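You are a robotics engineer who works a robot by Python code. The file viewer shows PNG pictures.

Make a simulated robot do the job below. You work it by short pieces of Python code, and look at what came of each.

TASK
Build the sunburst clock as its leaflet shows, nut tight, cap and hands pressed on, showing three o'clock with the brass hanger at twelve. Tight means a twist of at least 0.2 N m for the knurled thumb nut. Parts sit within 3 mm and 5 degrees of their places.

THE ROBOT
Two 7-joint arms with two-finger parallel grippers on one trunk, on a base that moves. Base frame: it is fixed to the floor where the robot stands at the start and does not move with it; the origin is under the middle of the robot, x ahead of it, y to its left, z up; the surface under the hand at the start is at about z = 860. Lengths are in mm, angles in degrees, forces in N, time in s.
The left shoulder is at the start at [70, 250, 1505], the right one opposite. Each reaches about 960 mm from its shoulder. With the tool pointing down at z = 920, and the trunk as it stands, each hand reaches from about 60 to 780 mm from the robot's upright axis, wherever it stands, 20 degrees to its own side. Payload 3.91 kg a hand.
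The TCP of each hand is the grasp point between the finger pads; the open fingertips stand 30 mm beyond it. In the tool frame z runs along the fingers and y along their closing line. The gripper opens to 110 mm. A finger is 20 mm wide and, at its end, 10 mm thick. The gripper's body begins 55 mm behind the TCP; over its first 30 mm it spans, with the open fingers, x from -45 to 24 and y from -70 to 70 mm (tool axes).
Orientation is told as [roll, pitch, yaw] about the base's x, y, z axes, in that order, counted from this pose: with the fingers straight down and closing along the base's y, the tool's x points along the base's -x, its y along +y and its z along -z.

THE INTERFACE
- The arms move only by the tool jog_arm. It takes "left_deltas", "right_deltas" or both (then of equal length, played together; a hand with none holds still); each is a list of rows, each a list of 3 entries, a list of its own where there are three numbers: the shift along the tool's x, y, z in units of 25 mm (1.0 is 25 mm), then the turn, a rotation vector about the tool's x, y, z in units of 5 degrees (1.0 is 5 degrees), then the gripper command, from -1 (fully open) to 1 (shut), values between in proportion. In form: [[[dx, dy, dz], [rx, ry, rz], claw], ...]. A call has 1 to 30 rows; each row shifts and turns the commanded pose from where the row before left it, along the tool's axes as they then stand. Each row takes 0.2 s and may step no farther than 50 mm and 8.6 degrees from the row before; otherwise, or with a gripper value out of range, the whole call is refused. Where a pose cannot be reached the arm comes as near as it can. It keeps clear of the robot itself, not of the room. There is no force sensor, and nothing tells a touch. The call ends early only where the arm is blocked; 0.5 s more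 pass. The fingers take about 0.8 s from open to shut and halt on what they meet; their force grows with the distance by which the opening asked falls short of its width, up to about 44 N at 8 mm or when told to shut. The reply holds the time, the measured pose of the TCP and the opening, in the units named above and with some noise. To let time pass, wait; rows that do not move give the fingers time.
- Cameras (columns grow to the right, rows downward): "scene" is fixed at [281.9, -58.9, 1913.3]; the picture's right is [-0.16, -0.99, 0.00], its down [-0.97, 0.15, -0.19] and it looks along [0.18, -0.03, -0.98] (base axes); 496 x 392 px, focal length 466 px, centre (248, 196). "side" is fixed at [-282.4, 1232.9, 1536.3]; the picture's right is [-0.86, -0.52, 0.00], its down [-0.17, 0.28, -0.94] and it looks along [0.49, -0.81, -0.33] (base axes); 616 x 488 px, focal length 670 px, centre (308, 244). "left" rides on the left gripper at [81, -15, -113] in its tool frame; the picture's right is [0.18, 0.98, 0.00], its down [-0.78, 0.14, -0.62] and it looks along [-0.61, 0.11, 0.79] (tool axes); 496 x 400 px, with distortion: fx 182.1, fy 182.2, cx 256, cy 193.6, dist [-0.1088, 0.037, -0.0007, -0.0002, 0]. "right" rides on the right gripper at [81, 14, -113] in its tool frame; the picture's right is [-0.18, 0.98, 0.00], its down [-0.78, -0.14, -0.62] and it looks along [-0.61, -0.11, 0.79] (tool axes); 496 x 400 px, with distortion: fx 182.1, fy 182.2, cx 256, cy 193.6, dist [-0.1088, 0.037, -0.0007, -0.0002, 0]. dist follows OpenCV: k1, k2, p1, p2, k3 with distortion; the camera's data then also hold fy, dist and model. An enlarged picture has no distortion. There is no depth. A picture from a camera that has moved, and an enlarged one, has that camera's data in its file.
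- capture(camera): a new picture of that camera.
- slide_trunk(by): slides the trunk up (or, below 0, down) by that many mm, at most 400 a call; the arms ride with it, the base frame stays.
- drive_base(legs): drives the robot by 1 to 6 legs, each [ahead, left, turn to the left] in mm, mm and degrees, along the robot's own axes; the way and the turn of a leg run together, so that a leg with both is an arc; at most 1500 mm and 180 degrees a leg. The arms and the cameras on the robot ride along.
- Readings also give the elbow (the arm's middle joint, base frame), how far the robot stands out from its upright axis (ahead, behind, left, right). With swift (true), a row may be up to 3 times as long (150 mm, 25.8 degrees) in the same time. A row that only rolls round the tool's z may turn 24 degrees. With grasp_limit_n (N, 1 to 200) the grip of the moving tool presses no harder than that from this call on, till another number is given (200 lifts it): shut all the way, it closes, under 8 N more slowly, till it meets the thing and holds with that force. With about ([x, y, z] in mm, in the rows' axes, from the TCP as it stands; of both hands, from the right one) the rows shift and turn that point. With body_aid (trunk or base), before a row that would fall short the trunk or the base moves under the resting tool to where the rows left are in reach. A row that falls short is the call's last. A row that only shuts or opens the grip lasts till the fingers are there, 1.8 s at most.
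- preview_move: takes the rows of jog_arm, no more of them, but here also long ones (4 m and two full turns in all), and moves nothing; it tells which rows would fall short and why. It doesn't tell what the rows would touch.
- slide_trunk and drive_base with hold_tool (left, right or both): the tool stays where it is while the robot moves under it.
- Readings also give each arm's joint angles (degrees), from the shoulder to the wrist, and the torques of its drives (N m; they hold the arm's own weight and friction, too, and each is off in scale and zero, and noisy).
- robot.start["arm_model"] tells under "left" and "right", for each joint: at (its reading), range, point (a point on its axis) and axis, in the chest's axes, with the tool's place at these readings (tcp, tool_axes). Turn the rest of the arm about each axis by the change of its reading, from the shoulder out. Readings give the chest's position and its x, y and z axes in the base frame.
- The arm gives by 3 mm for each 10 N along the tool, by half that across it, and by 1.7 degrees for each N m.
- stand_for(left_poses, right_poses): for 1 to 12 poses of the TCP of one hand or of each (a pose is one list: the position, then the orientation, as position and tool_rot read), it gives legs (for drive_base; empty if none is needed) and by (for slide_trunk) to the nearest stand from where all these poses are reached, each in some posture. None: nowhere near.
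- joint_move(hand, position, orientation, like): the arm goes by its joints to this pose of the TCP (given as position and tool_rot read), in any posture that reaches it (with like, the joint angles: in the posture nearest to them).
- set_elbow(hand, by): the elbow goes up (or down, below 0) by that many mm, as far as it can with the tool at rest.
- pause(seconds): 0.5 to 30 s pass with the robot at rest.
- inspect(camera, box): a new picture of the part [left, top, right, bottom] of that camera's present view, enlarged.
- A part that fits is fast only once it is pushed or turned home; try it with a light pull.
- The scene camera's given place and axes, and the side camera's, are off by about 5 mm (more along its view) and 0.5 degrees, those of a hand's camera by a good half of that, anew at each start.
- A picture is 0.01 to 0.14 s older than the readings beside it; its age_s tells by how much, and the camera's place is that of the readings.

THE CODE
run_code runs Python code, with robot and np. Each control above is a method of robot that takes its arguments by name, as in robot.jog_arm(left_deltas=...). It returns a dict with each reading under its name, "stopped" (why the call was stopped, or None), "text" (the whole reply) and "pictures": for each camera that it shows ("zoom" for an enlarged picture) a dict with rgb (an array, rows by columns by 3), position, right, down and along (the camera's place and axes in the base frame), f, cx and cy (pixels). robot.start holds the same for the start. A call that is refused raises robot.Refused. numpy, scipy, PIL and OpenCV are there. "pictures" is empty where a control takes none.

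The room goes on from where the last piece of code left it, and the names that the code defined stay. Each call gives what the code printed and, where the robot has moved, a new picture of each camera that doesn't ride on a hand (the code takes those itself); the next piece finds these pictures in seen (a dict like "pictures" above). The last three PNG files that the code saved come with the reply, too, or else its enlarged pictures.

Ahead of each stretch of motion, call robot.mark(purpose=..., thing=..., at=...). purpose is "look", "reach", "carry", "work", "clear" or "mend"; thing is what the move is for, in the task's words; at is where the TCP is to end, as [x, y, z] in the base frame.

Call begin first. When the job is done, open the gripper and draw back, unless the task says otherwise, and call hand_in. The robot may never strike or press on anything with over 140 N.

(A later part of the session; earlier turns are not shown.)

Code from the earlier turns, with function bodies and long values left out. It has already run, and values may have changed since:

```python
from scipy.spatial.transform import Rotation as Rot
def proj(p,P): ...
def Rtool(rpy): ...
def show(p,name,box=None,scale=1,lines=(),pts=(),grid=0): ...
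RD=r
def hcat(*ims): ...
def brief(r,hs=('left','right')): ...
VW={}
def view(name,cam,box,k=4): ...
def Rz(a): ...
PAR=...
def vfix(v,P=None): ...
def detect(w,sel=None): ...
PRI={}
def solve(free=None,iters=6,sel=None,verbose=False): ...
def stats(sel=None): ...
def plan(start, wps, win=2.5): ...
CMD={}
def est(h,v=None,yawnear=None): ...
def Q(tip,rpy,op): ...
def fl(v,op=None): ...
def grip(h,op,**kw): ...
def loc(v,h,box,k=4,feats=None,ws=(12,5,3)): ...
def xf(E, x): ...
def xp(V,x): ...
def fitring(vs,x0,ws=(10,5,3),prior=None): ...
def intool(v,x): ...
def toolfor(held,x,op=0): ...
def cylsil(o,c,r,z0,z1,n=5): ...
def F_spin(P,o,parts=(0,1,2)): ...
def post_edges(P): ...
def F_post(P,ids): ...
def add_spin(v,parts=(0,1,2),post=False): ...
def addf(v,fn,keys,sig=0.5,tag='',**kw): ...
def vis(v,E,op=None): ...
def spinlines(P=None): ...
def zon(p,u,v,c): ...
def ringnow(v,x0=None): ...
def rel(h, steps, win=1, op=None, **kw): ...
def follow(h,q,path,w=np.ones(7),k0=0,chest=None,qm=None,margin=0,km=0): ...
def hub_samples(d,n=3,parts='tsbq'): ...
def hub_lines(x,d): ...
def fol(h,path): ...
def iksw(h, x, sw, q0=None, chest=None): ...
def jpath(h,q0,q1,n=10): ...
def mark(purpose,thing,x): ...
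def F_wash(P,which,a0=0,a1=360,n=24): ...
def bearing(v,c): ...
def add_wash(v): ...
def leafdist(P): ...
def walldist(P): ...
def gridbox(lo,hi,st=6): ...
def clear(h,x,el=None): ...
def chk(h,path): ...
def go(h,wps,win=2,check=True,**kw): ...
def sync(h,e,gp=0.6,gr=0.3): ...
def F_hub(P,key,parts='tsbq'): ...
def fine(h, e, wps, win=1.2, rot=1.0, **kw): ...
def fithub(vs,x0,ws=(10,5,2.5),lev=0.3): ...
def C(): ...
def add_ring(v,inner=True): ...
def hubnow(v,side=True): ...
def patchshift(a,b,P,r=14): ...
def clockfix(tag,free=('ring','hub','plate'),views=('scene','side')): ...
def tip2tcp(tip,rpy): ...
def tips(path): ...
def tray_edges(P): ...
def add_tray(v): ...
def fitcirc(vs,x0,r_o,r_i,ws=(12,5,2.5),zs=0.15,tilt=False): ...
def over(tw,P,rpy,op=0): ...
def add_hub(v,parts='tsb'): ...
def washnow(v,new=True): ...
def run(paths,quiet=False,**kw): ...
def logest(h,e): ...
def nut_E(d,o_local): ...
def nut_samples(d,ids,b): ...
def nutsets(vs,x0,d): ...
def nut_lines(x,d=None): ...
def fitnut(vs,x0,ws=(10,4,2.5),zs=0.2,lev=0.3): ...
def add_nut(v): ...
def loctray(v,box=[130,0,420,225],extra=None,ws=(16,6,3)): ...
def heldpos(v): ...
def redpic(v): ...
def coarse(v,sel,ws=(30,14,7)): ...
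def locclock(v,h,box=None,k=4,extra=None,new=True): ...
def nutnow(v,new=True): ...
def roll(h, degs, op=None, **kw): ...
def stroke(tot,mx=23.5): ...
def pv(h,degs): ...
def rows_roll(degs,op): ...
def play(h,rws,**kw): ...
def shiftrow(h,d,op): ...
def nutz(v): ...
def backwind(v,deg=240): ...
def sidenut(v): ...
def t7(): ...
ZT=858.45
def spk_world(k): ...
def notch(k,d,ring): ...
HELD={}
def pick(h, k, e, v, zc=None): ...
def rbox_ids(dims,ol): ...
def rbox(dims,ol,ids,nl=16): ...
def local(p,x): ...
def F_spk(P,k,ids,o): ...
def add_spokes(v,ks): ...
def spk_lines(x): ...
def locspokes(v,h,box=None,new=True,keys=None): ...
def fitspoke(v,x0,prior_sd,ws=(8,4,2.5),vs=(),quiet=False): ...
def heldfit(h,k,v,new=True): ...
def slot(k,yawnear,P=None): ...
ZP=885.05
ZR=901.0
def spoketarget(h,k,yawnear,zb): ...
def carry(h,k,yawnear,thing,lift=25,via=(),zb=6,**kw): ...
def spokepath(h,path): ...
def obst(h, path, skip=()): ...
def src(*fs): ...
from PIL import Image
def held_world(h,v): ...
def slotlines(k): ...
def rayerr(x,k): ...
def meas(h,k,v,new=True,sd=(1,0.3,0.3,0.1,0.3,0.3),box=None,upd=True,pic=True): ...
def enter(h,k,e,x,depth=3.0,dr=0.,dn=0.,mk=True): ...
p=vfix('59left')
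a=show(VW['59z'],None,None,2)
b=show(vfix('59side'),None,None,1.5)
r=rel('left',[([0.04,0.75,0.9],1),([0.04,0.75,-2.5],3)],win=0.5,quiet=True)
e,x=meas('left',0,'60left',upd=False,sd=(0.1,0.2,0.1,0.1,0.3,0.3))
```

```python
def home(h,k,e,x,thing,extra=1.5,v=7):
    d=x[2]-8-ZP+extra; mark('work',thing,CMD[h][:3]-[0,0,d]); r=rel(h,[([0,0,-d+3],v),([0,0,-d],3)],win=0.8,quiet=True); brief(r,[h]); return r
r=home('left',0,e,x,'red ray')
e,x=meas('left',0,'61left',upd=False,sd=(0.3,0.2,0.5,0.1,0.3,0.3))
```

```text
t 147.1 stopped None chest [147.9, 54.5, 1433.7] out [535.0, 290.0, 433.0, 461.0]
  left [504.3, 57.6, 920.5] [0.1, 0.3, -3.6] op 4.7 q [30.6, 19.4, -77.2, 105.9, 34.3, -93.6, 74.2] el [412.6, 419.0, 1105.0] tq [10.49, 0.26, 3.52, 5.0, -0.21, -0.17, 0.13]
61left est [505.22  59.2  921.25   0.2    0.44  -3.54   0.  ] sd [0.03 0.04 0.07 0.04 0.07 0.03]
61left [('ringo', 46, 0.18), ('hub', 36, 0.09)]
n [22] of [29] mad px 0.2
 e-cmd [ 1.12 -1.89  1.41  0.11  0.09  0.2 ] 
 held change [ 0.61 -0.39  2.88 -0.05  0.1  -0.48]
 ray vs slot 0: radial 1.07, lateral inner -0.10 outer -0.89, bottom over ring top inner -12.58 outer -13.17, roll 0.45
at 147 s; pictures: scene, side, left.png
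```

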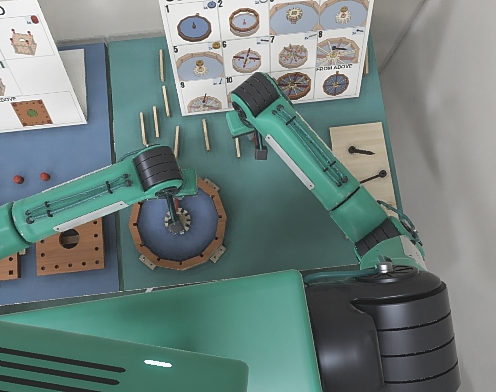

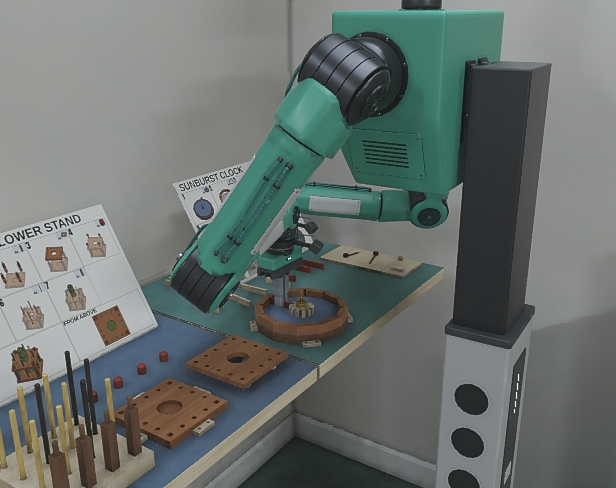

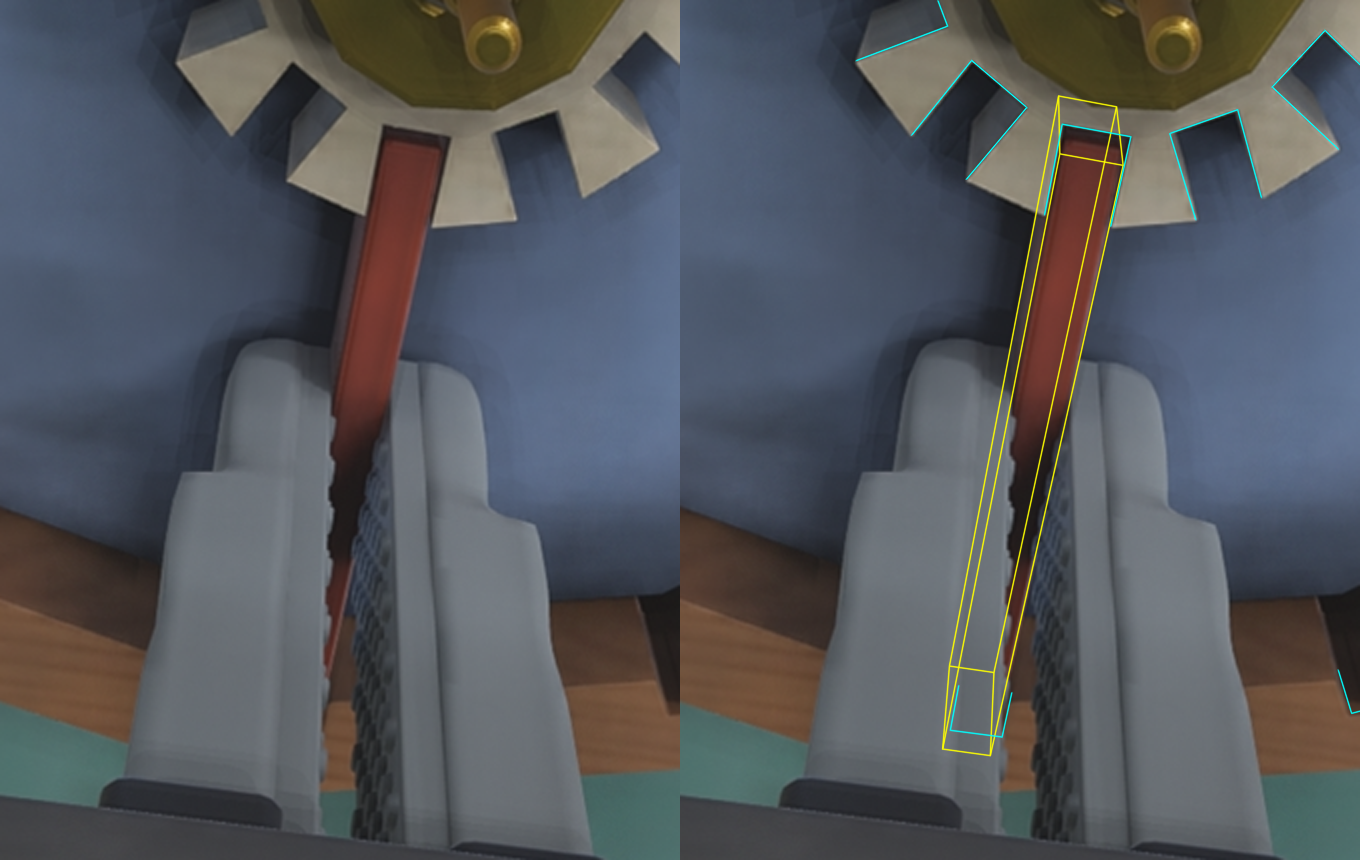

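```python
def blob(h,x,el=None):
    R=Rtool(x[3:6]); c=x[:3]; o=x[6]/2; sy=-1 if h=='left' else 1
    parts=[(np.vstack([gridbox([-10,-o-10,0],[10,o+10,30],3),gridbox([-11,-o-17,-55],[11,o+17,0],3)]),0),(gridbox([-45,-70,-105],[24,70,-55],5),0),(gridbox([0,0,-150],[0,0,-105],3),45),(gridbox([45,14.5*sy,-128],[92,14.5*sy,-125],3),30),(np.array([[0,0,-190.]]),75)]
    B=[np.c_[np.unique(Pp,axis=0)@R.T+c,np.full(len(np.unique(Pp,axis=0)),rr)] for Pp,rr in parts]
    if el is not None: w=c-190*R[:,2]; B.append(np.c_[w+(el-w)*np.linspace(0.1,1,15)[:,None],np.full(15,62)])
    return np.vstack(B)
def pad(p,n,front=0): p=np.vstack([np.repeat(p[:1],front,0),p]); return np.vstack([p,np.repeat(p[-1:],max(0,n-len(p)),0)])
def hh(paths):
    n=max(len(p) for p in paths.values()); Pp={h:pad(paths.get(h,CMD[h][None]),n) for h in('left','right')}
    o={h:follow(h,RD[h+'_joint angles'],Pp[h],margin=19,km=0.1) for h in Pp}; d=[]
    for i in range(1,n):
        A=blob('left',Pp['left'][i],o['left'][i-1][7:10]); B=blob('right',Pp['right'][i],o['right'][i-1][7:10])
        d.append((np.linalg.norm(A[:,None,:3]-B[None,:,:3],axis=2)-A[:,3:]-B[:,3]).min())
    print('hand to hand',np.round(d).astype(int))
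def spkpose(k,op=22,tipz=5.5,dx=0,rp=(0,0),yawnear=0):
    y=PAR[k][2]+180*round((yawnear-PAR[k][2])/180); u=Rz(PAR[k][2])[:2,0]
    R=Rz(y)@Rot.from_euler('xy',rp,degrees=True).as_matrix(); rpy=Rot.from_matrix(R).as_euler('xyz',degrees=True); rpy[2]+=360*round((y-rpy[2])/360)
    return Q([*(PAR[k][:2]+dx*u),ZT+tipz],rpy,op)
def leave(h,op=16,up=30):
    s=CMD[h].copy(); a=s.copy(); a[6]=op; a[2]+=1.5; b=a.copy(); b[2]+=up; return [(a,5,None,2),(b,16)]
def reach(h,k,thing,via=(),zo=42,**kw):
    t=spkpose(k,**kw); ov=t.copy(); ov[2]+=zo; m=t.copy(); m[2]+=16; return list(via)+[(ov,40),(m,18),(t,9)]
HELD['right']=(HELD['right'][0],np.diag([-1.,1,-1]))
sync('left',e,0.5,0.3)
wl=leave('left')+reach('left','L1','pale ray'); pl=plan(CMD['left'],wl,2)
wr=carry('right',9,87,'red ray',lift=50,zb=4.5,via=[(np.array([520,30,985,0,0,60,0]),40)]); pr=pad(plan(CMD['right'],wr,2),0,3)
chk('left',pl); obst('left',pl,skip=['L1']); chk('right',pr); obst('right',pr); hh({'left':pl,'right':pr}); print(len(pl),len(pr)); print(pl.round(1)); print(pr.round(1))
Image.fromarray(np.zeros((8,8,3),np.uint8)).save('n.png')
```

```text
tracking error [ 1.12 -1.89  1.41  0.11  0.09  0.2 ]
left elbow y [419. 419. 419. 419. 421. 426. 430. 431. 429. 426. 422. 419. 418. 417.] 
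  end q [ 40.  19. -69.  82.  44. -84.  56.] swivel 57.0 q min [ 31.  19. -77.  82.  35. -97.  56.] max [ 41.  21. -69. 108.  45. -84.  75.]
  clear {'fing': 69, 'body': 37, 'flange': 84, 'cam': 125, 'wrist': 86, 'arm': 122} lowest tip 864.0
  over {'nut': -27.3, 'ring': -16.6, 'hanger': 8.4, 'L2': 26.6}
right elbow y [-324. -324. -324. -324. -326. -329. -332. -333. -333. -330. -326. -320. -312. -301. -289. -273. -257. -248. -247. -248.] 
  end q [ 30.  10. -82. 107.  31. -99.  -1.] swivel -40.0 q min [  12.   10.  -82.   97.   23. -106.   -1.] max [ 30.  22. -32. 113.  31. -96.  25.]
  clear {'fing': 52, 'body': 50, 'flange': 82, 'cam': 145, 'wrist': 94, 'arm': 130} lowest tip 863.6
  over {'L7': 38.6, 'L6': 54.8, 'hanger': 29.5, 'ring': 4.5, 'nut': -6.5, 'spindle': -20.2}
hand to hand [70 70 70 70 67 66 62 52 45 49 37 38 34 23  2 -1 24 35 36 36]
15 21
[[504.7  60.1 920.5   0.1   0.4  -3.7   0. ]
 [504.7  60.1 920.7   0.1   0.4  -3.7   1.9]
 [504.7  60.1 921.3   0.1   0.4  -3.7   7.6]
 [504.7  60.1 925.3   0.1   0.4  -3.7  13.7]
 [504.7  60.2 936.6   0.1   0.4  -3.7  16. ]
 [514.4  63.4 947.4   0.1   0.4  -3.5  16.3]
 [542.3  72.7 949.    0.1   0.3  -3.1  17.3]
 [579.4  85.  946.    0.1   0.2  -2.4  18.6]
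 [616.6  97.3 943.    0.    0.1  -1.8  19.8]
 [652.8 109.3 939.7   0.    0.1  -1.2  21.1]
 [675.1 116.7 930.9   0.    0.   -0.8  21.8]
 [679.9 118.3 916.6  -0.   -0.   -0.8  22. ]
 [679.9 118.3 904.8  -0.   -0.   -0.8  22. ]
 [679.9 118.3 898.2  -0.   -0.   -0.8  22. ]
 [679.9 118.3 896.    0.    0.   -0.8  22. ]]
[[ 626.9 -130.9  895.6    0.     0.     9.1    0. ]
 [ 626.9 -130.9  895.6    0.     0.     9.1    0. ]
 [ 626.9 -130.9  895.6    0.     0.     9.1    0. ]
 [ 626.9 -130.9  895.6    0.     0.     9.1    0. ]
 [ 626.9 -130.9  899.7    0.     0.     9.1    0. ]
 [ 626.9 -130.9  912.5    0.     0.     9.1    0. ]
 [ 626.8 -130.8  929.9    0.     0.     9.1    0. ]
 [ 622.  -123.6  943.8    0.     0.    11.4    0. ]
 [ 609.8 -105.2  951.9    0.     0.    17.2    0. ]
 [ 594.4  -82.1  957.5    0.     0.    24.5    0. ]
 [ 579.1  -59.   963.2    0.     0.    31.8    0. ]
 [ 563.7  -35.9  968.9    0.     0.    39.2    0. ]
 [ 548.4  -12.8  974.5    0.     0.    46.5    0. ]
 [ 533.    10.3  980.1    0.     0.    53.8    0. ]
 [ 516.6   33.8  980.9    0.     0.    61.1    0. ]
 [ 498.7   57.8  974.8    0.     0.    68.4    0. ]
 [ 480.2   81.9  965.9    0.     0.    75.7    0. ]
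 [ 462.8  104.6  957.1    0.     0.    82.6    0. ]
 [ 453.3  116.9  949.2    0.     0.    86.3    0. ]
 [ 451.9  118.7  944.     0.     0.    86.9    0. ]
 [ 451.9  118.7  942.3    0.     0.    86.9    0. ]]
at 147 s; pictures: n.png
```

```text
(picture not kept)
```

```python
def letgo(h,thing,op=16):
    mark('clear',thing,CMD[h][:3]+[0,0,30]); r=grip(h,op); print('opened',r[h+'_opening']); HELD.pop(h,None); return r
def up(h,dz=30): b=CMD[h].copy(); b[2]+=dz; return [(b,16)]
s=CMD['left'].copy(); s[6]=16; b=s.copy(); b[2]+=32
wl=[(b,16)]+reach('left','L1','pale ray'); pl=plan(s,wl,2)
wr=carry('right',9,87,'red ray',lift=50,zb=4.5,via=[(np.array([492,-10,992,0,0,55,0]),40),(np.array([451,121,990,0,0,85,0]),40)]); wr[-2]=(wr[-2][0],22); pr=pad(plan(CMD['right'],wr,2),0,1)
chk('right',pr); obst('right',pr); hh({'left':pl,'right':pr}); print(len(pl),len(pr))
Image.fromarray(np.zeros((8,8,3),np.uint8)).save('n.png')
```

```text
right elbow y [-324. -324. -326. -330. -334. -339. -343. -345. -345. -342. -333. -314. -290. -263. -246. -245. -248. -249. -249.] 
  end q [ 32.  11. -84. 107.  33. -98.   1.] swivel -43.0 q min [  12.   10.  -84.   97.   23. -108.    1.] max [ 32.  24. -32. 120.  33. -96.  25.]
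  clear {'fing': 52, 'body': 50, 'flange': 82, 'cam': 145, 'wrist': 94, 'arm': 130} lowest tip 863.6
  over {'L7': 41.3, 'hanger': 29.5, 'ring': 4.5, 'nut': -6.5, 'spindle': 9.7}
hand to hand [70 70 67 66 62 53 58 62 66 75 70 47 20 27 36 37 36 36 36]
13 20
at 147 s; pictures: n.png
```

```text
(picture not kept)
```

```python
letgo('left','red ray')
mark('carry','red ray',pr[-1]-[0,0,20,0,0,0,0])
r=run({'left':pl,'right':pr})
e,x=meas('right',9,'62right',box=[90,0,400,240],sd=(0.5,0.3,0.2,0.2,0.3,0.3))
show(vfix('62right'),'a.png',None,1,spk_lines(x)+slotlines(0))
```

```text
opened 15.6
19 rows
t 151.7 stopped None chest [149.5, 55.2, 1432.8] out [588.0, 290.0, 447.0, 358.0]
  left [679.7, 118.9, 895.4] [-0.4, -0.1, -0.7] op 21.7 q [39.5, 19.2, -69.4, 82.5, 43.4, -83.3, 56.1] el [464.3, 421.0, 1141.5] tq [16.14, -0.07, 4.84, 5.2, -0.02, -0.06, 0.12]
  right [449.7, 119.5, 941.5] [0.1, 0.1, 86.5] op 4.9 q [19.9, 8.2, -72.2, 106.7, 22.0, -104.2, -9.8] el [356.9, -232.2, 1058.6] tq [6.31, -7.6, 3.83, 5.64, 0.0, 0.1, 0.03]
62right est [451.29 117.48 941.94   0.45  -0.13  86.71   0.  ] sd [0.04 0.03 0.07 0.08 0.05 0.04]
62right [('ringo', 49, 0.22), ('hub', 36, 0.15)]
n [29] of [29] mad px 0.1
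 e-cmd [-0.66 -1.21 -0.35  0.45 -0.13 -0.14] 
 held change [-0.04  0.05 -0.04 -0.16  0.32 -0.16]
 ray vs slot 9: radial -1.25, lateral inner 1.09 outer 0.70, bottom over ring top inner 4.24 outer 3.99, roll 0.28
at 152 s; pictures: scene, side, right.png, a.png
```

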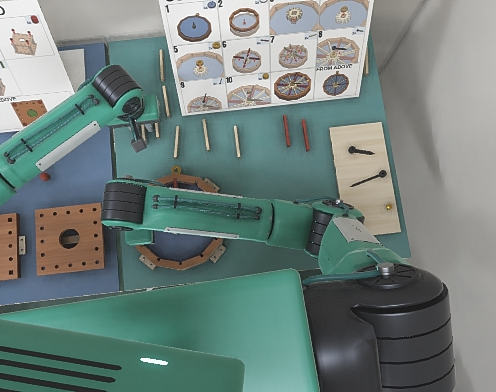

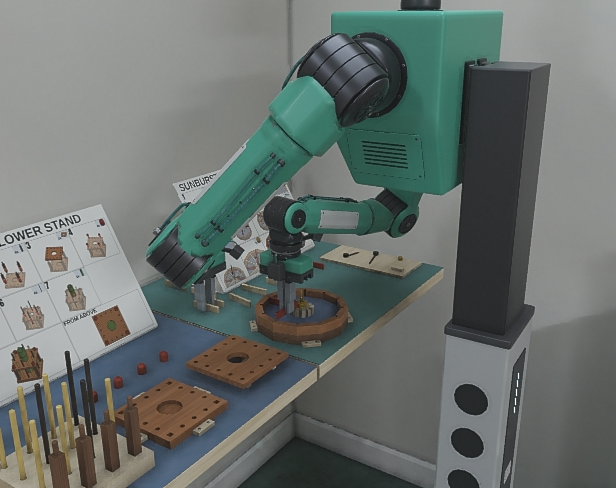

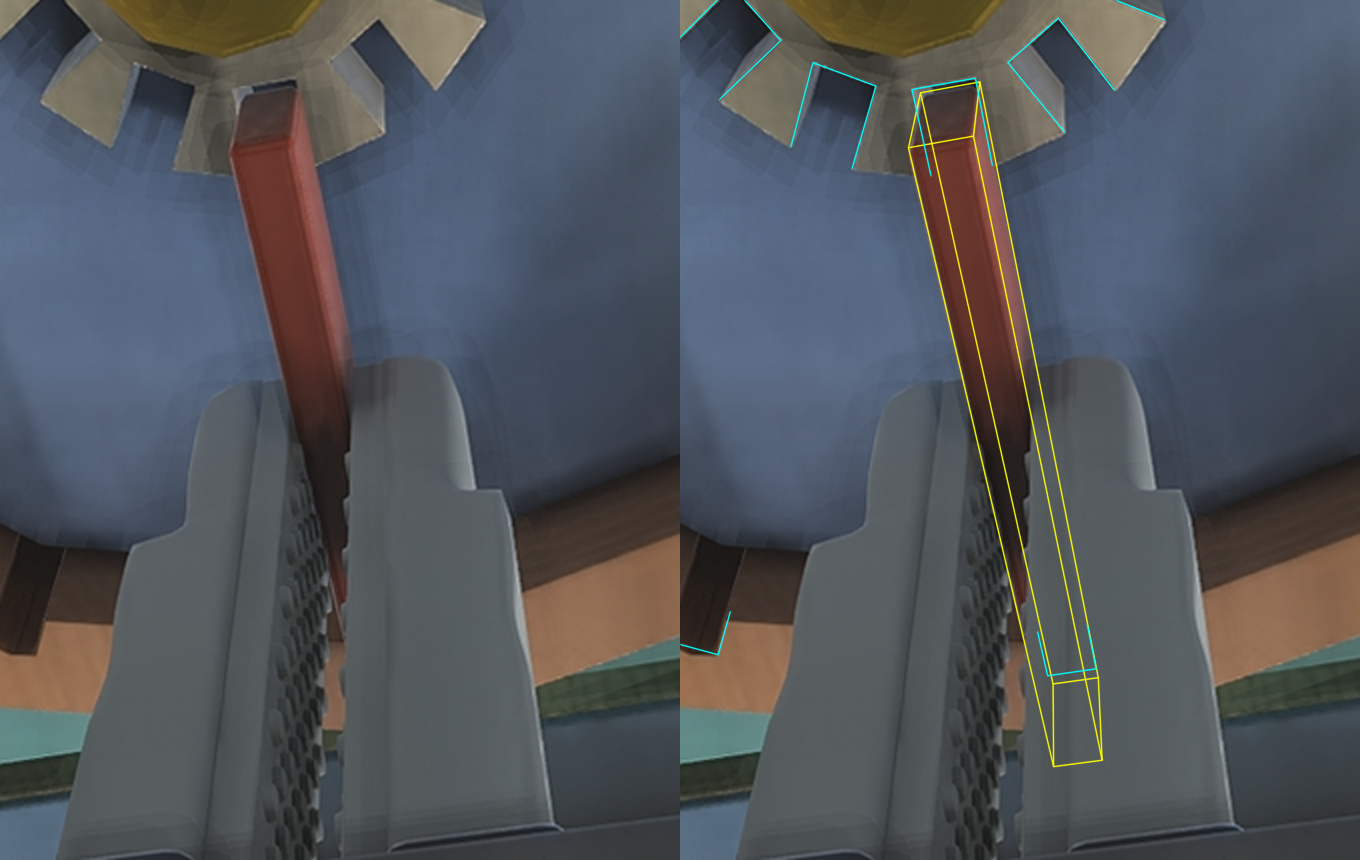

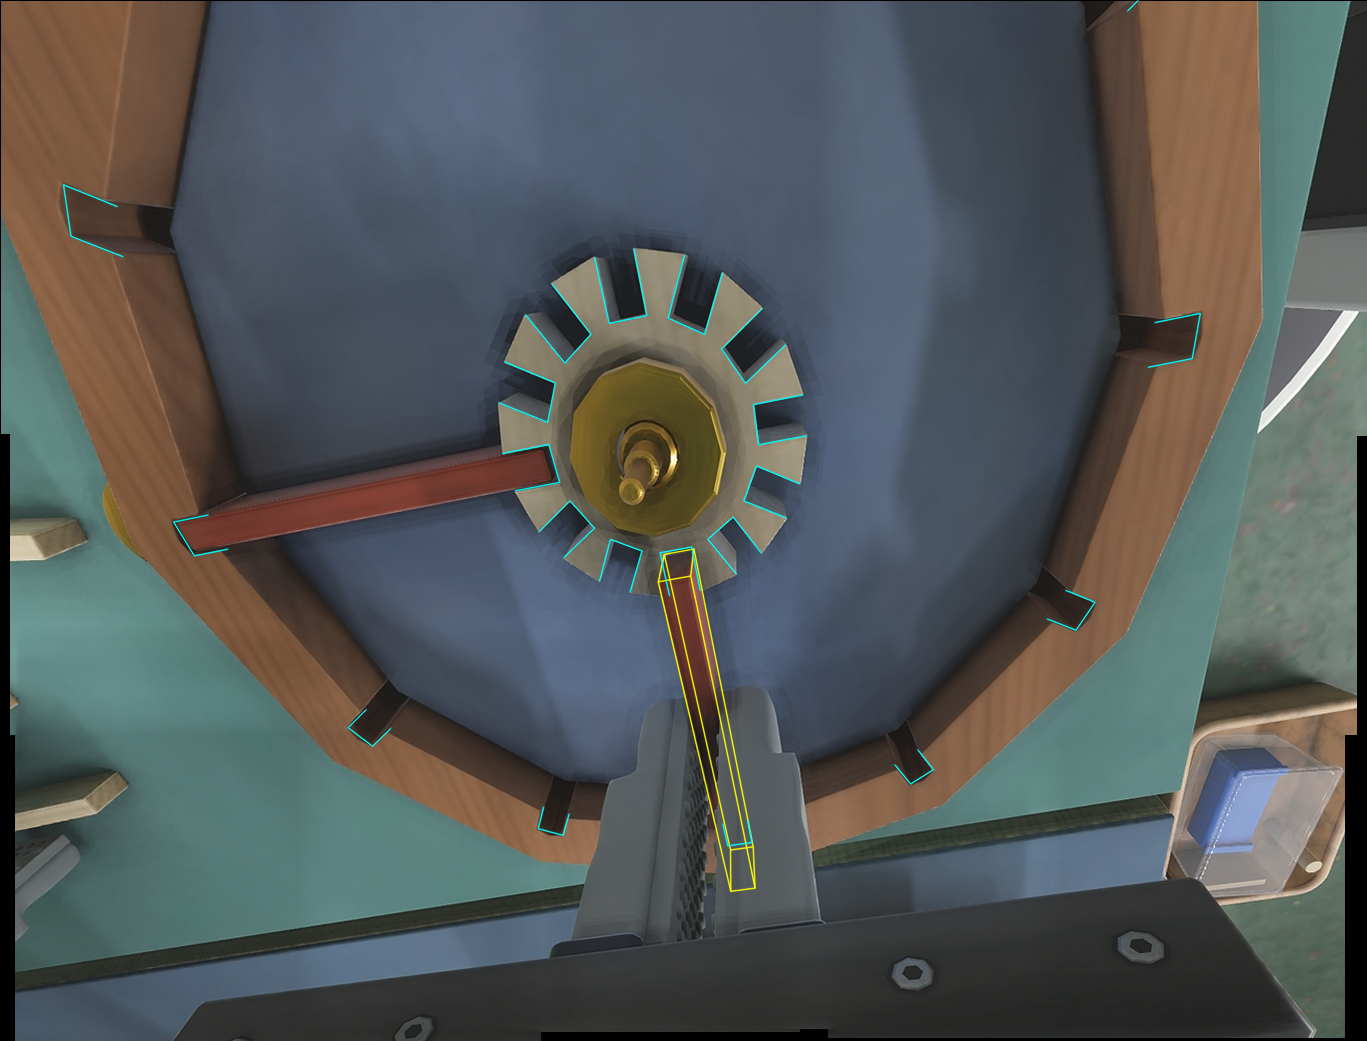

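```python
NV=[63]
def nv(h): NV[0]+=1; return '%d%s'%(NV[0],h)
BOX={'left':[100,0,410,240],'right':[90,0,400,240]}
def loc2(h,v=None):
    new=v is None; v=v or nv(h)
    import io,contextlib
    with contextlib.redirect_stdout(io.StringIO()): locclock(v,h,BOX[h],extra=lambda v:add_hub(v,'t'),new=new)
    PRI['ring']=(PAR['ring'].copy(),np.array([.15,.15,.1,1e-3,1e-3,1e-3]))
    for w in(2.5,2): detect(w,lambda f:f['v']==v); solve(['d'+v,'ring'],4,sel=lambda f:f['v']==v)
    e=est(h,v); print(v,'e',e[:6],'e-cmd',(e-CMD[h])[:3],'ring',PAR['ring'][:3],'j4',RD[h+'_joint torques'][3],end=' '); stats(lambda f:f['v']==v); return v,e
def errs(x,k):
    c,y,u=slot(k,x[5]); n=np.array([-u[1],u[0]]); R=Rot.from_euler('xyz',x[3:6],degrees=True).as_matrix(); a=R[:,0]*np.sign(R[:2,0]@u); b=x[:3]-8*R[:,2]
    i_,o_=b-37.5*a,b+37.5*a; return np.array([(b[:2]-c)@u,(i_[:2]-c)@n,(o_[:2]-c)@n,i_[2]-ZR,o_[2]-ZR])
def pic(h,v,x):
    p=vfix(v); q=proj(p,x[:3])[0]; b=[q[0]-170,q[1]-230,q[0]+170,q[1]+200]
    Image.fromarray(hcat(show(p,None,b,2),show(p,None,b,2,spk_lines(x)+slotlines(0)))).save(h+'.png')
def look(h,k,v=None):
    v,e=loc2(h,v); x=held_world(h,v); rayerr(x,k); pic(h,v,x); return v,e,x
def tgt(h,k,e,x,zb,dr=0,dn=0):
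    c,y,u=slot(k,x[5]); n=np.array([-u[1],u[0]]); c=c+dr*u+dn*n
    t=toolfor(HELD[h],np.array([c[0],c[1],zb+8,x[3]*0.5,0,y])); t[5]+=360*round((e[5]-t[5])/360); return t
def insert(h,k,v=None,thing='ray'):
    v,e,x=look(h,k,v); E=errs(x,k)
    if E[3:].min()>2.2 or np.abs(E[:3]).max()>0.8:
        fine(h,e,[(tgt(h,k,e,x,ZR+1.3),3)],win=0.3,quiet=True); v,e,x=look(h,k); E=errs(x,k)
    z0=max(x[2]-8,ZR+0.8)
    fine(h,e,[(tgt(h,k,e,x,z0),1,None,0.7),(tgt(h,k,e,x,ZR-3),3)],win=0.3,quiet=True); v,e,x=look(h,k); E=errs(x,k)
    if E[3:].max()<-1.8:
        home(h,k,e,x,thing); v,e,x=look(h,k)
    return v,e,x
v,e,x=insert('right',9,'62right','red ray')
```

```text
62right e [451.22 117.58 941.77   0.29   0.01  86.67] e-cmd [-0.72 -1.11 -0.52] ring [448.76  62.77  -3.43] j4 5.64 62right [('ringo', 50, 0.17), ('hub', 36, 0.17)]
 ray vs slot 9: radial -1.13, lateral inner 1.07 outer 0.92, bottom over ring top inner 4.16 outer 3.73, roll 0.12
64right e [453.07 118.96 939.88   0.28  -0.43  87.14] e-cmd [ 0.12 -0.59  0.24] ring [448.83  62.68  -3.47] j4 5.44 64right [('ringo', 50, 0.21), ('hub', 35, 0.17)]
 ray vs slot 9: radial 0.68, lateral inner -1.00 outer -0.40, bottom over ring top inner 1.98 outer 2.13, roll 0.11
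65right e [451.79 117.97 935.13  -0.25  -0.29  86.55] e-cmd [-0.37 -1.01  0.53] ring [448.82  62.63  -3.48] j4 5.51 65right [('ringo', 49, 0.14), ('hub', 36, 0.23)]
 ray vs slot 9: radial -0.45, lateral inner 0.25 outer 0.11, bottom over ring top inner -2.68 outer -2.72, roll -0.42
t 154.4 stopped None chest [149.2, 55.2, 1433.0] out [588.0, 290.0, 447.0, 358.0]
  right [449.1, 119.7, 922.0] [-0.3, 0.0, 86.5] op 4.9 q [19.3, 8.5, -73.0, 104.3, 20.9, -101.1, -10.3] el [351.0, -235.7, 1058.4] tq [5.37, -7.18, 2.6, 3.79, 0.15, 0.5, 0.1]
66right e [451.75 118.18 922.1   -0.32  -0.04  86.57] e-cmd [-0.4  -0.8   2.25] ring [448.82  62.59  -3.49] j4 3.79 66right [('ringo', 41, 0.14), ('hub', 36, 0.18)]
 ray vs slot 9: radial -0.38, lateral inner 0.24 outer 0.13, bottom over ring top inner -15.55 outer -15.92, roll -0.49
at 154 s; pictures: scene, side, right.png
```

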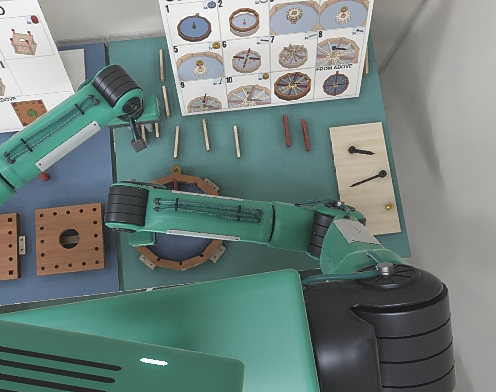

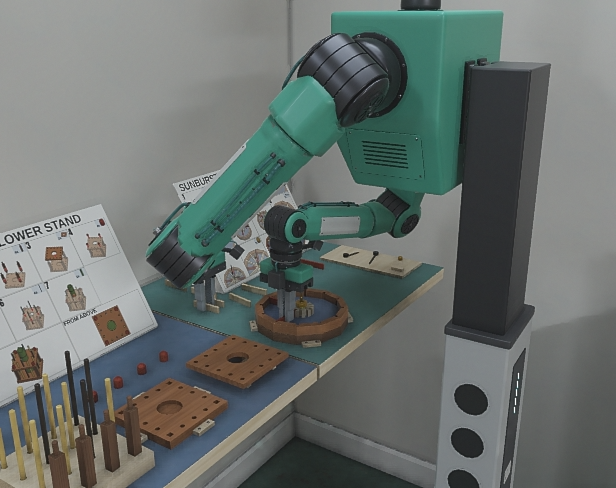

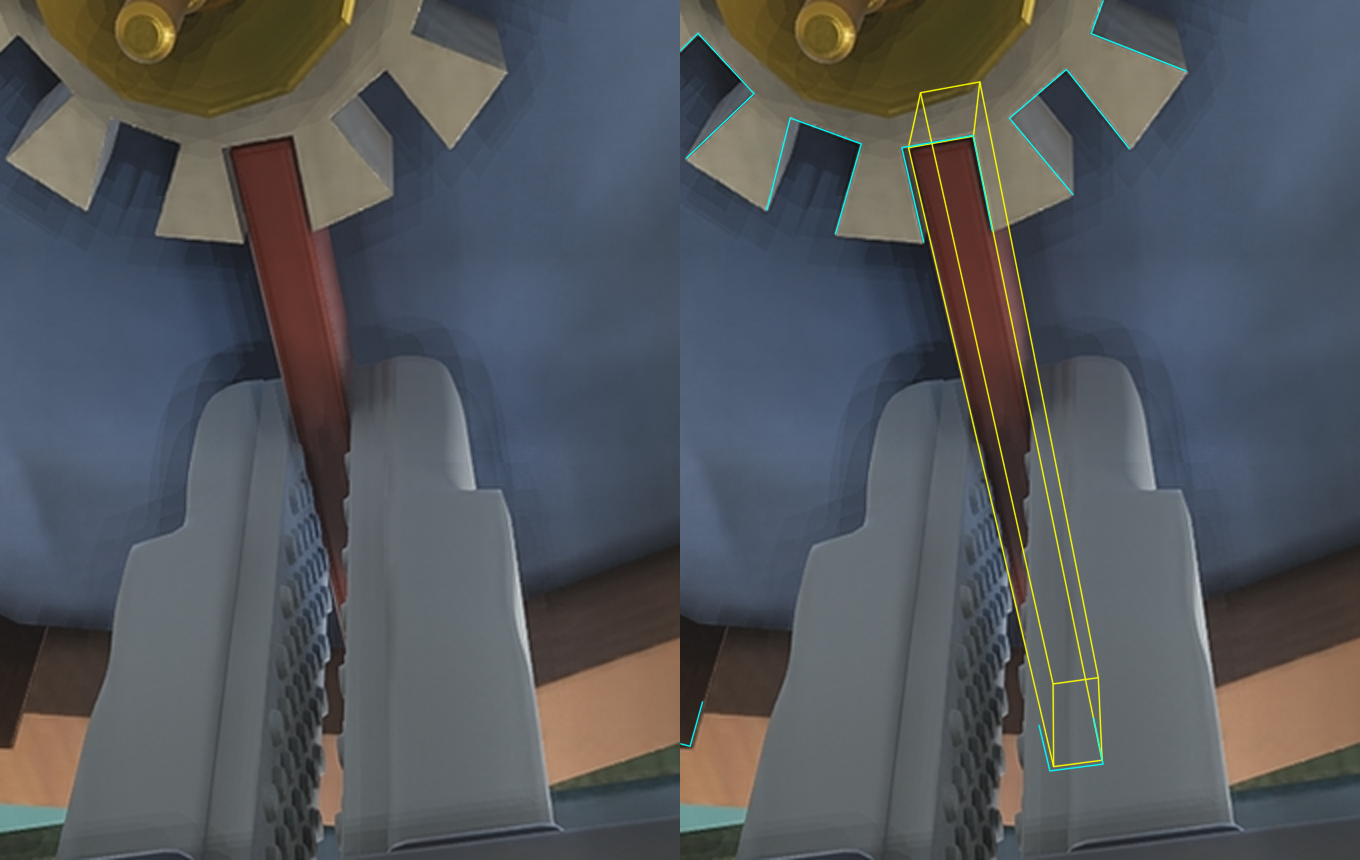

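```python
def goreach(h,k,thing,via,lift,other=None,do=True,op0=16,**kw):
    s=CMD[h].copy(); s[6]=op0; b=s.copy(); b[2]+=lift
    pl=plan(s,[(b,20)]+reach(h,k,thing,via=via,**kw),2); chk(h,pl); obst(h,pl[2:],skip=[k]); P_={h:pl}
    if other: P_.update(other)
    hh(P_); return pl
sync('right',e,0.5,0.3)
pr=goreach('right','R3','red ray',[(np.array([495,10,985,0,0,55,19]),42)],62)
Image.fromarray(np.zeros((8,8,3),np.uint8)).save('n.png')
```

```text
tracking error [-0.4  -0.8   2.25 -0.2   0.18  0.06]
right elbow y [-235. -235. -233. -235. -247. -269. -291. -313. -335. -356. -375. -391. -405. -415. -424. -429. -430. -428. -425. -424. -423.] 
  end q [ 16.  37. -41.  99.  38. -87.  40.] swivel -54.0 q min [  16.    8.  -73.   99.   22. -109.  -10.] max [ 24.  38. -40. 118.  40. -87.  41.]
  clear {'fing': 53, 'body': 60, 'flange': 82, 'cam': 143, 'wrist': 94, 'arm': 84} lowest tip 864.0
  over {'ring': 6.1, 'hanger': 31.1, 'nut': 39.2, 'spindle': 13.2, 'L7': 51.4}
hand to hand [ 37  37  37  35  28  12  21  45  62  69  69  80 103 117 139 167 181 182 182 182 182]
at 154 s; pictures: n.png
```

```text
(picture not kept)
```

```python
pr=goreach('right','R3','red ray',[(np.array([480,5,985,0,0,55,19]),42)],62)
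letgo('right','red ray'); mark('reach','red ray',pr[-1]); r=run({'right':pr})
v=nv('right'); e=locspokes(v,'right',box=[100,0,400,225])
show(vfix(v),'a.png',None,1,sum([spk_lines(spk_world(k)) for k in('R3','R4','L7')],[]))
R=Rtool(e[3:6]); print('ray in tool',R.T@(spk_world('R3')[:3]-e[:3]))
```

```text
right elbow y [-235. -235. -233. -235. -248. -272. -295. -319. -341. -363. -381. -396. -409. -419. -426. -431. -431. -428. -426. -424. -423.] 
  end q [ 16.  37. -41.  99.  38. -87.  40.] swivel -54.0 q min [  16.    8.  -73.   99.   22. -109.  -10.] max [ 24.  38. -40. 120.  40. -87.  41.]
  clear {'fing': 53, 'body': 60, 'flange': 82, 'cam': 143, 'wrist': 94, 'arm': 83} lowest tip 864.0
  over {'ring': 6.1, 'hanger': 31.1, 'nut': 39.2, 'spindle': 13.0}
hand to hand [ 37  37  37  36  30  18  28  54  74  81  79  86 105 121 140 167 181 182 182 182 182]
opened 15.9
21 rows
t 160.4 stopped None chest [149.2, 54.7, 1432.2] out [588.0, 290.0, 446.0, 497.0]
  right [621.2, -208.4, 896.4] [0.0, 0.2, -2.3] op 21.5 q [7.6, 25.5, -24.1, 98.9, 26.5, -94.9, 28.0] el [282.9, -357.1, 1074.2] tq [7.4, 3.16, 4.97, 4.97, -0.03, 0.13, 0.04]
67right est [ 621.38 -207.52  896.35    0.04    0.23   -2.36   22.  ] sd [0.05 0.07 0.02 0.05 0.05 0.07] e-cmd [-2.61  1.25  0.4   0.04  0.23 -0.1 ]
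67right [('L7', 29, 0.16), ('R4', 23, 0.44), ('R3', 36, 0.33)]
ray in tool [-2.78 -1.16 29.89]
at 160 s; pictures: scene, side, a.png
```

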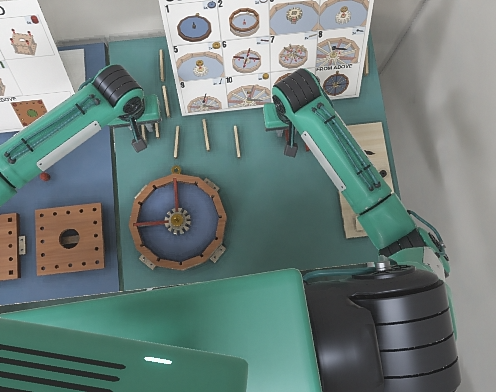

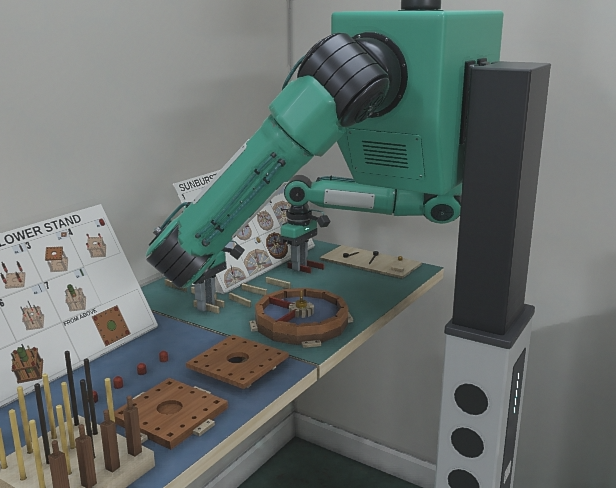

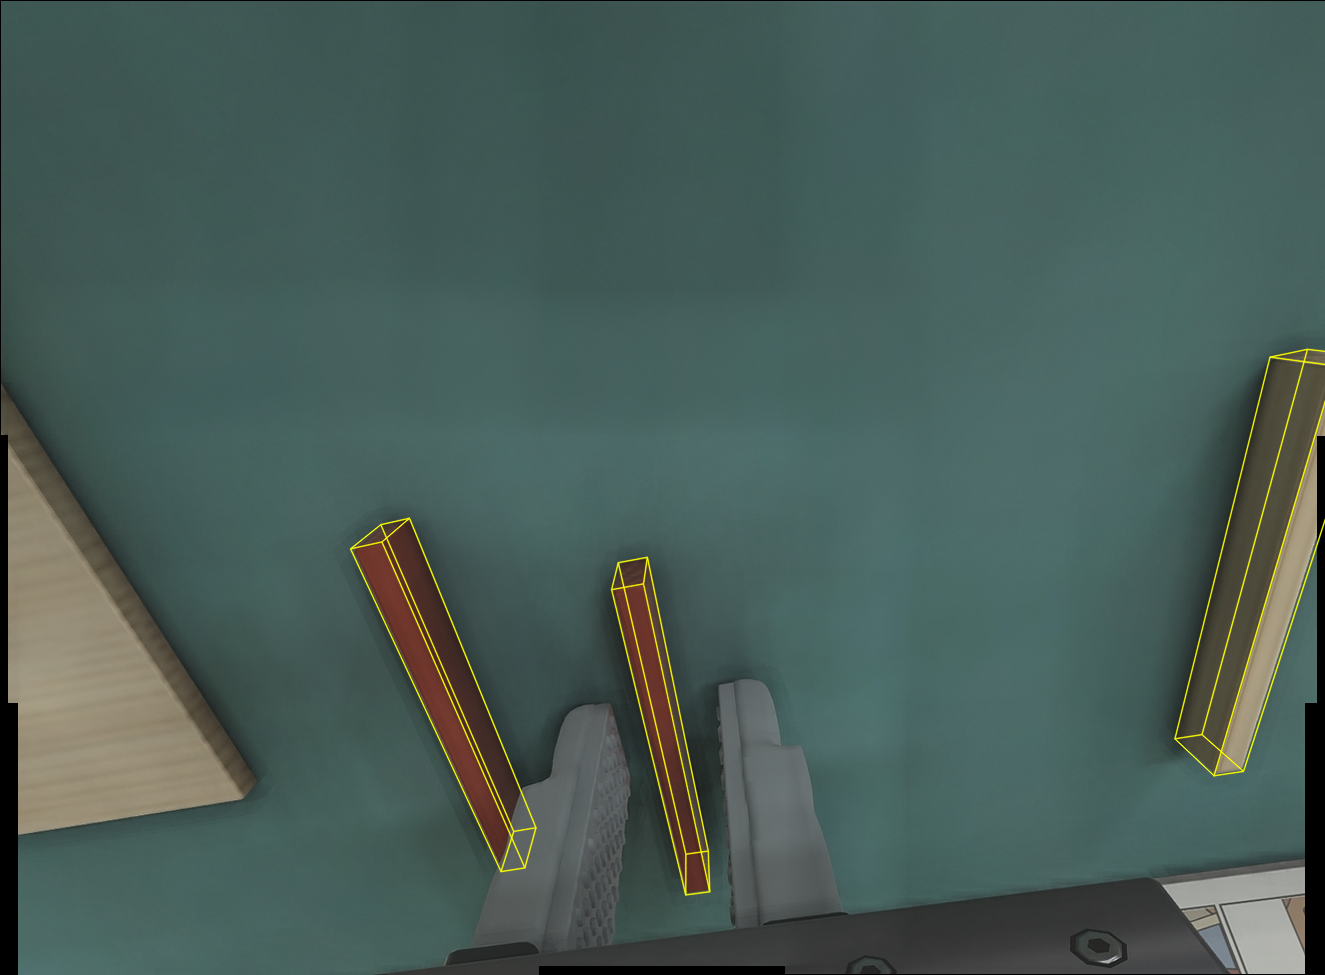

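```python
e=pick('right','R3',e,nv('right'))
def gocarry(h,k,yaw,thing,via=(),lift=50,other=None,zb=3.5,vd=22,hi=None):
    w=carry(h,k,yaw,thing,lift=lift,zb=zb,via=via); t=w[-1][0]
    if hi: ov=t.copy(); ov[2]+=hi; w=w[:-2]+[(ov,40),(w[-2][0],vd),w[-1]]
    pl=plan(CMD[h],w,2); chk(h,pl); obst(h,pl); P_={h:pl}
    if other: P_.update(other)
    hh(P_); return pl
sync('right',e,0.5,0.3)
pr=gocarry('right',3,87,'red ray',hi=18); print(pr.round(0))
```

```text
ray in tool [-2.78 -1.16 29.89] tip over table 5.89973757820178
t 161.7 stopped None chest [149.2, 54.6, 1432.2] out [588.0, 290.0, 446.0, 497.0]
  right [622.2, -209.5, 894.8] [0.1, 0.3, -2.3] op 4.8 q [7.7, 25.5, -24.1, 98.5, 26.6, -94.7, 27.8] el [281.9, -358.1, 1072.6] tq [8.06, 3.04, 4.93, 5.04, -0.03, -0.06, 0.08]
68right est [ 622.3  -208.56  894.5     0.12    0.34   -2.35    0.  ] sd [0.07 0.08 0.03 0.05 0.09 0.08] e-cmd [-1.64  1.37 -0.05  0.12  0.34 -0.19]
68right [('L7', 27, 0.16), ('R4', 31, 0.38)]
n [27] of [27] mad px 0.12
held [ 623.92 -208.66  866.61    0.81    0.06   -2.35] [-0.08 -0.09  0.16  0.68  0.06  0.  ] 
 in tool [-1.79 -0.09 27.87] [-0.68  0.28 -0.01]
  tracking error [-1.64  1.37 -0.05  0.12  0.34 -0.19]
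right elbow y [-360. -362. -366. -371. -376. -381. -384. -387. -388. -387. -385. -381. -376. -369. -361. -353. -350. -351. -352.] 
  end q [ 21.  26. -74. 119.  27. -99.  -9.] swivel -41.0 q min [   8.   26.  -74.   99.   27. -102.   -9.] max [ 21.  31. -23. 121.  30. -95.  29.]
  clear {'fing': 54, 'body': 62, 'flange': 84, 'cam': 145, 'wrist': 96, 'arm': 125} lowest tip 862.5
  over {'L7': 40.0, 'hanger': 28.5, 'ring': 3.5, 'nut': -7.5}
hand to hand [183 183 184 181 164 147 136 130 118 112 114 111 107  91  73  64  63  63  63]
[[ 623. -209.  895.    0.    0.   -2.    0.]
 [ 623. -209.  899.    0.    0.   -2.    0.]
 [ 623. -209.  911.    0.    0.   -2.    0.]
 [ 623. -209.  929.    0.    0.   -2.    0.]
 [ 619. -204.  941.    0.    0.    0.    0.]
 [ 607. -190.  946.   -0.    0.    6.    0.]
 [ 593. -173.  947.   -0.    0.   13.    0.]
 [ 578. -155.  948.   -0.    0.   20.    0.]
 [ 563. -138.  949.   -0.    0.   28.    0.]
 [ 549. -120.  950.   -0.    0.   35.    0.]
 [ 534. -103.  951.   -0.    0.   42.    0.]
 [ 520.  -85.  953.   -0.    0.   49.    0.]
 [ 505.  -68.  954.   -0.    0.   57.    0.]
 [ 490.  -50.  955.   -0.    0.   64.    0.]
 [ 476.  -33.  956.   -1.    0.   71.    0.]
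 [ 461.  -15.  957.   -1.    0.   78.    0.]
 [ 450.   -1.  955.   -1.    0.   84.    0.]
 [ 445.    4.  948.   -1.    0.   87.    0.]
 [ 445.    4.  942.   -1.    0.   87.    0.]
 [ 445.    4.  940.   -1.    0.   87.    0.]]
at 162 s; pictures: scene, side, right.png
```

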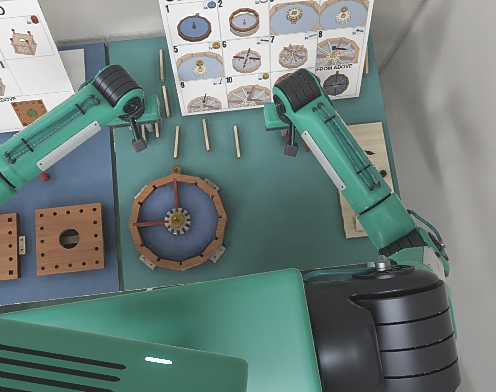

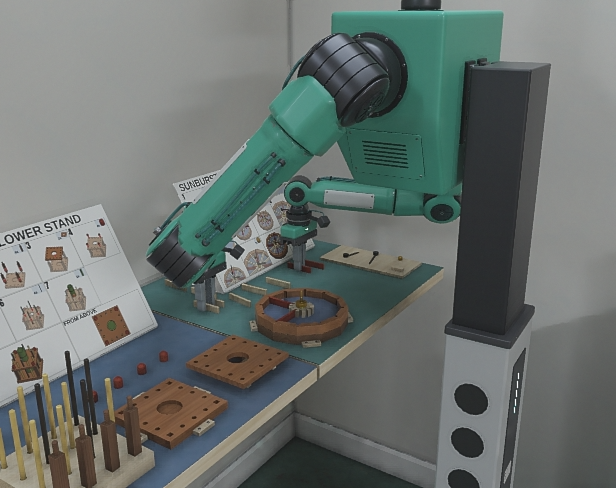

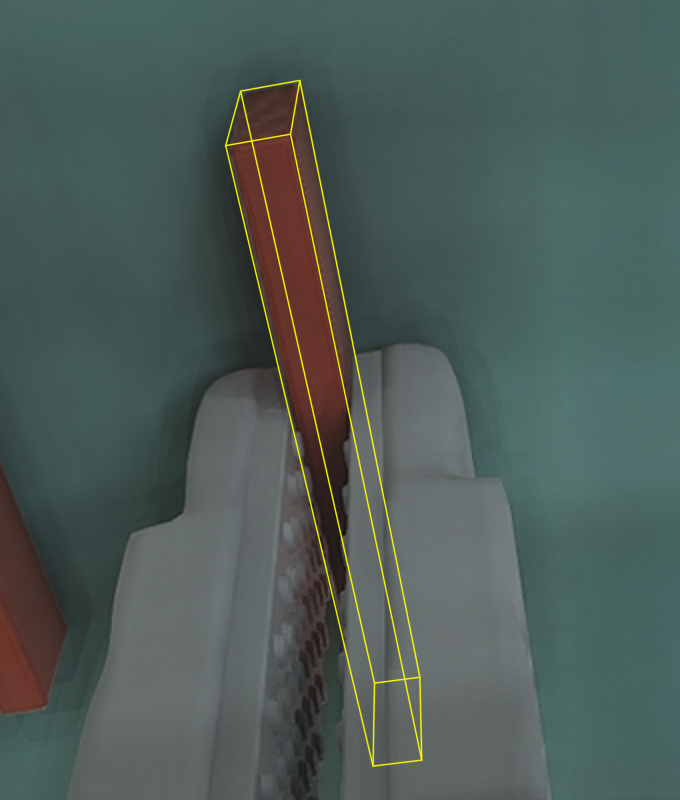

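```python
def unroll(h,ty=None):
    t,Rh=HELD[h]; D=np.diag([-1.,1,-1]); a=Rot.from_matrix(D.T@Rh).as_euler('xyz',degrees=True); print('held angles',a,'t',t)
    a[0]=0; a[2]*=0.5; HELD[h]=(t,D@Rot.from_euler('xyz',a,degrees=True).as_matrix())
unroll('right')
pr=gocarry('right',3,87,'red ray',hi=18); r=run({'right':pr})
v,e,x=look('right',3); print(solve.sd)
show(vfix(v),'a.png',None,1,spk_lines(x)+slotlines(0))
```

```text
held angles [ 0.68 -0.28  0.01] t [-1.79 -0.09 27.87]
right elbow y [-360. -362. -366. -371. -376. -381. -384. -387. -388. -387. -385. -381. -376. -369. -360. -353. -350. -351. -352.] 
  end q [ 21.  26. -73. 119.  28. -99.  -9.] swivel -41.0 q min [   8.   26.  -73.   99.   27. -102.   -9.] max [ 21.  31. -23. 121.  31. -95.  29.]
  clear {'fing': 54, 'body': 62, 'flange': 84, 'cam': 145, 'wrist': 96, 'arm': 125} lowest tip 862.5
  over {'L7': 40.0, 'hanger': 28.5, 'ring': 3.5, 'nut': -7.5}
hand to hand [183 183 184 181 165 147 136 131 118 112 113 111 107  91  72  63  62  62  62]
19 rows
t 165.8 stopped None chest [148.4, 55.0, 1433.2] out [588.0, 290.0, 446.0, 469.0]
  right [444.2, 5.3, 939.3] [0.0, 0.3, 86.6] op 4.8 q [14.3, 23.4, -65.8, 118.8, 22.8, -102.3, -15.5] el [317.4, -337.4, 1073.3] tq [4.97, -2.15, 4.07, 4.99, -0.05, 0.12, 0.08]
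69right e [446.05   3.56 940.31  -0.12   0.3   86.51] e-cmd [ 1.02 -0.76 -0.07] ring [448.94  62.63  -3.5 ] j4 4.99 69right [('ringo', 24, 0.1), ('ringi', 24, 0.25), ('hub', 2, 1.44)]
 ray vs slot 3: radial 0.74, lateral inner 1.29 outer 0.89, bottom over ring top inner 3.41 outer 3.44, roll -0.12
{'ring': array([0.13, 0.15, 0.09, 0.  , 0.  , 0.  ]), 'd69right': array([0.11, 0.05, 0.1 , 0.17, 0.16, 0.07])}
at 166 s; pictures: scene, side, right.png, a.png
```

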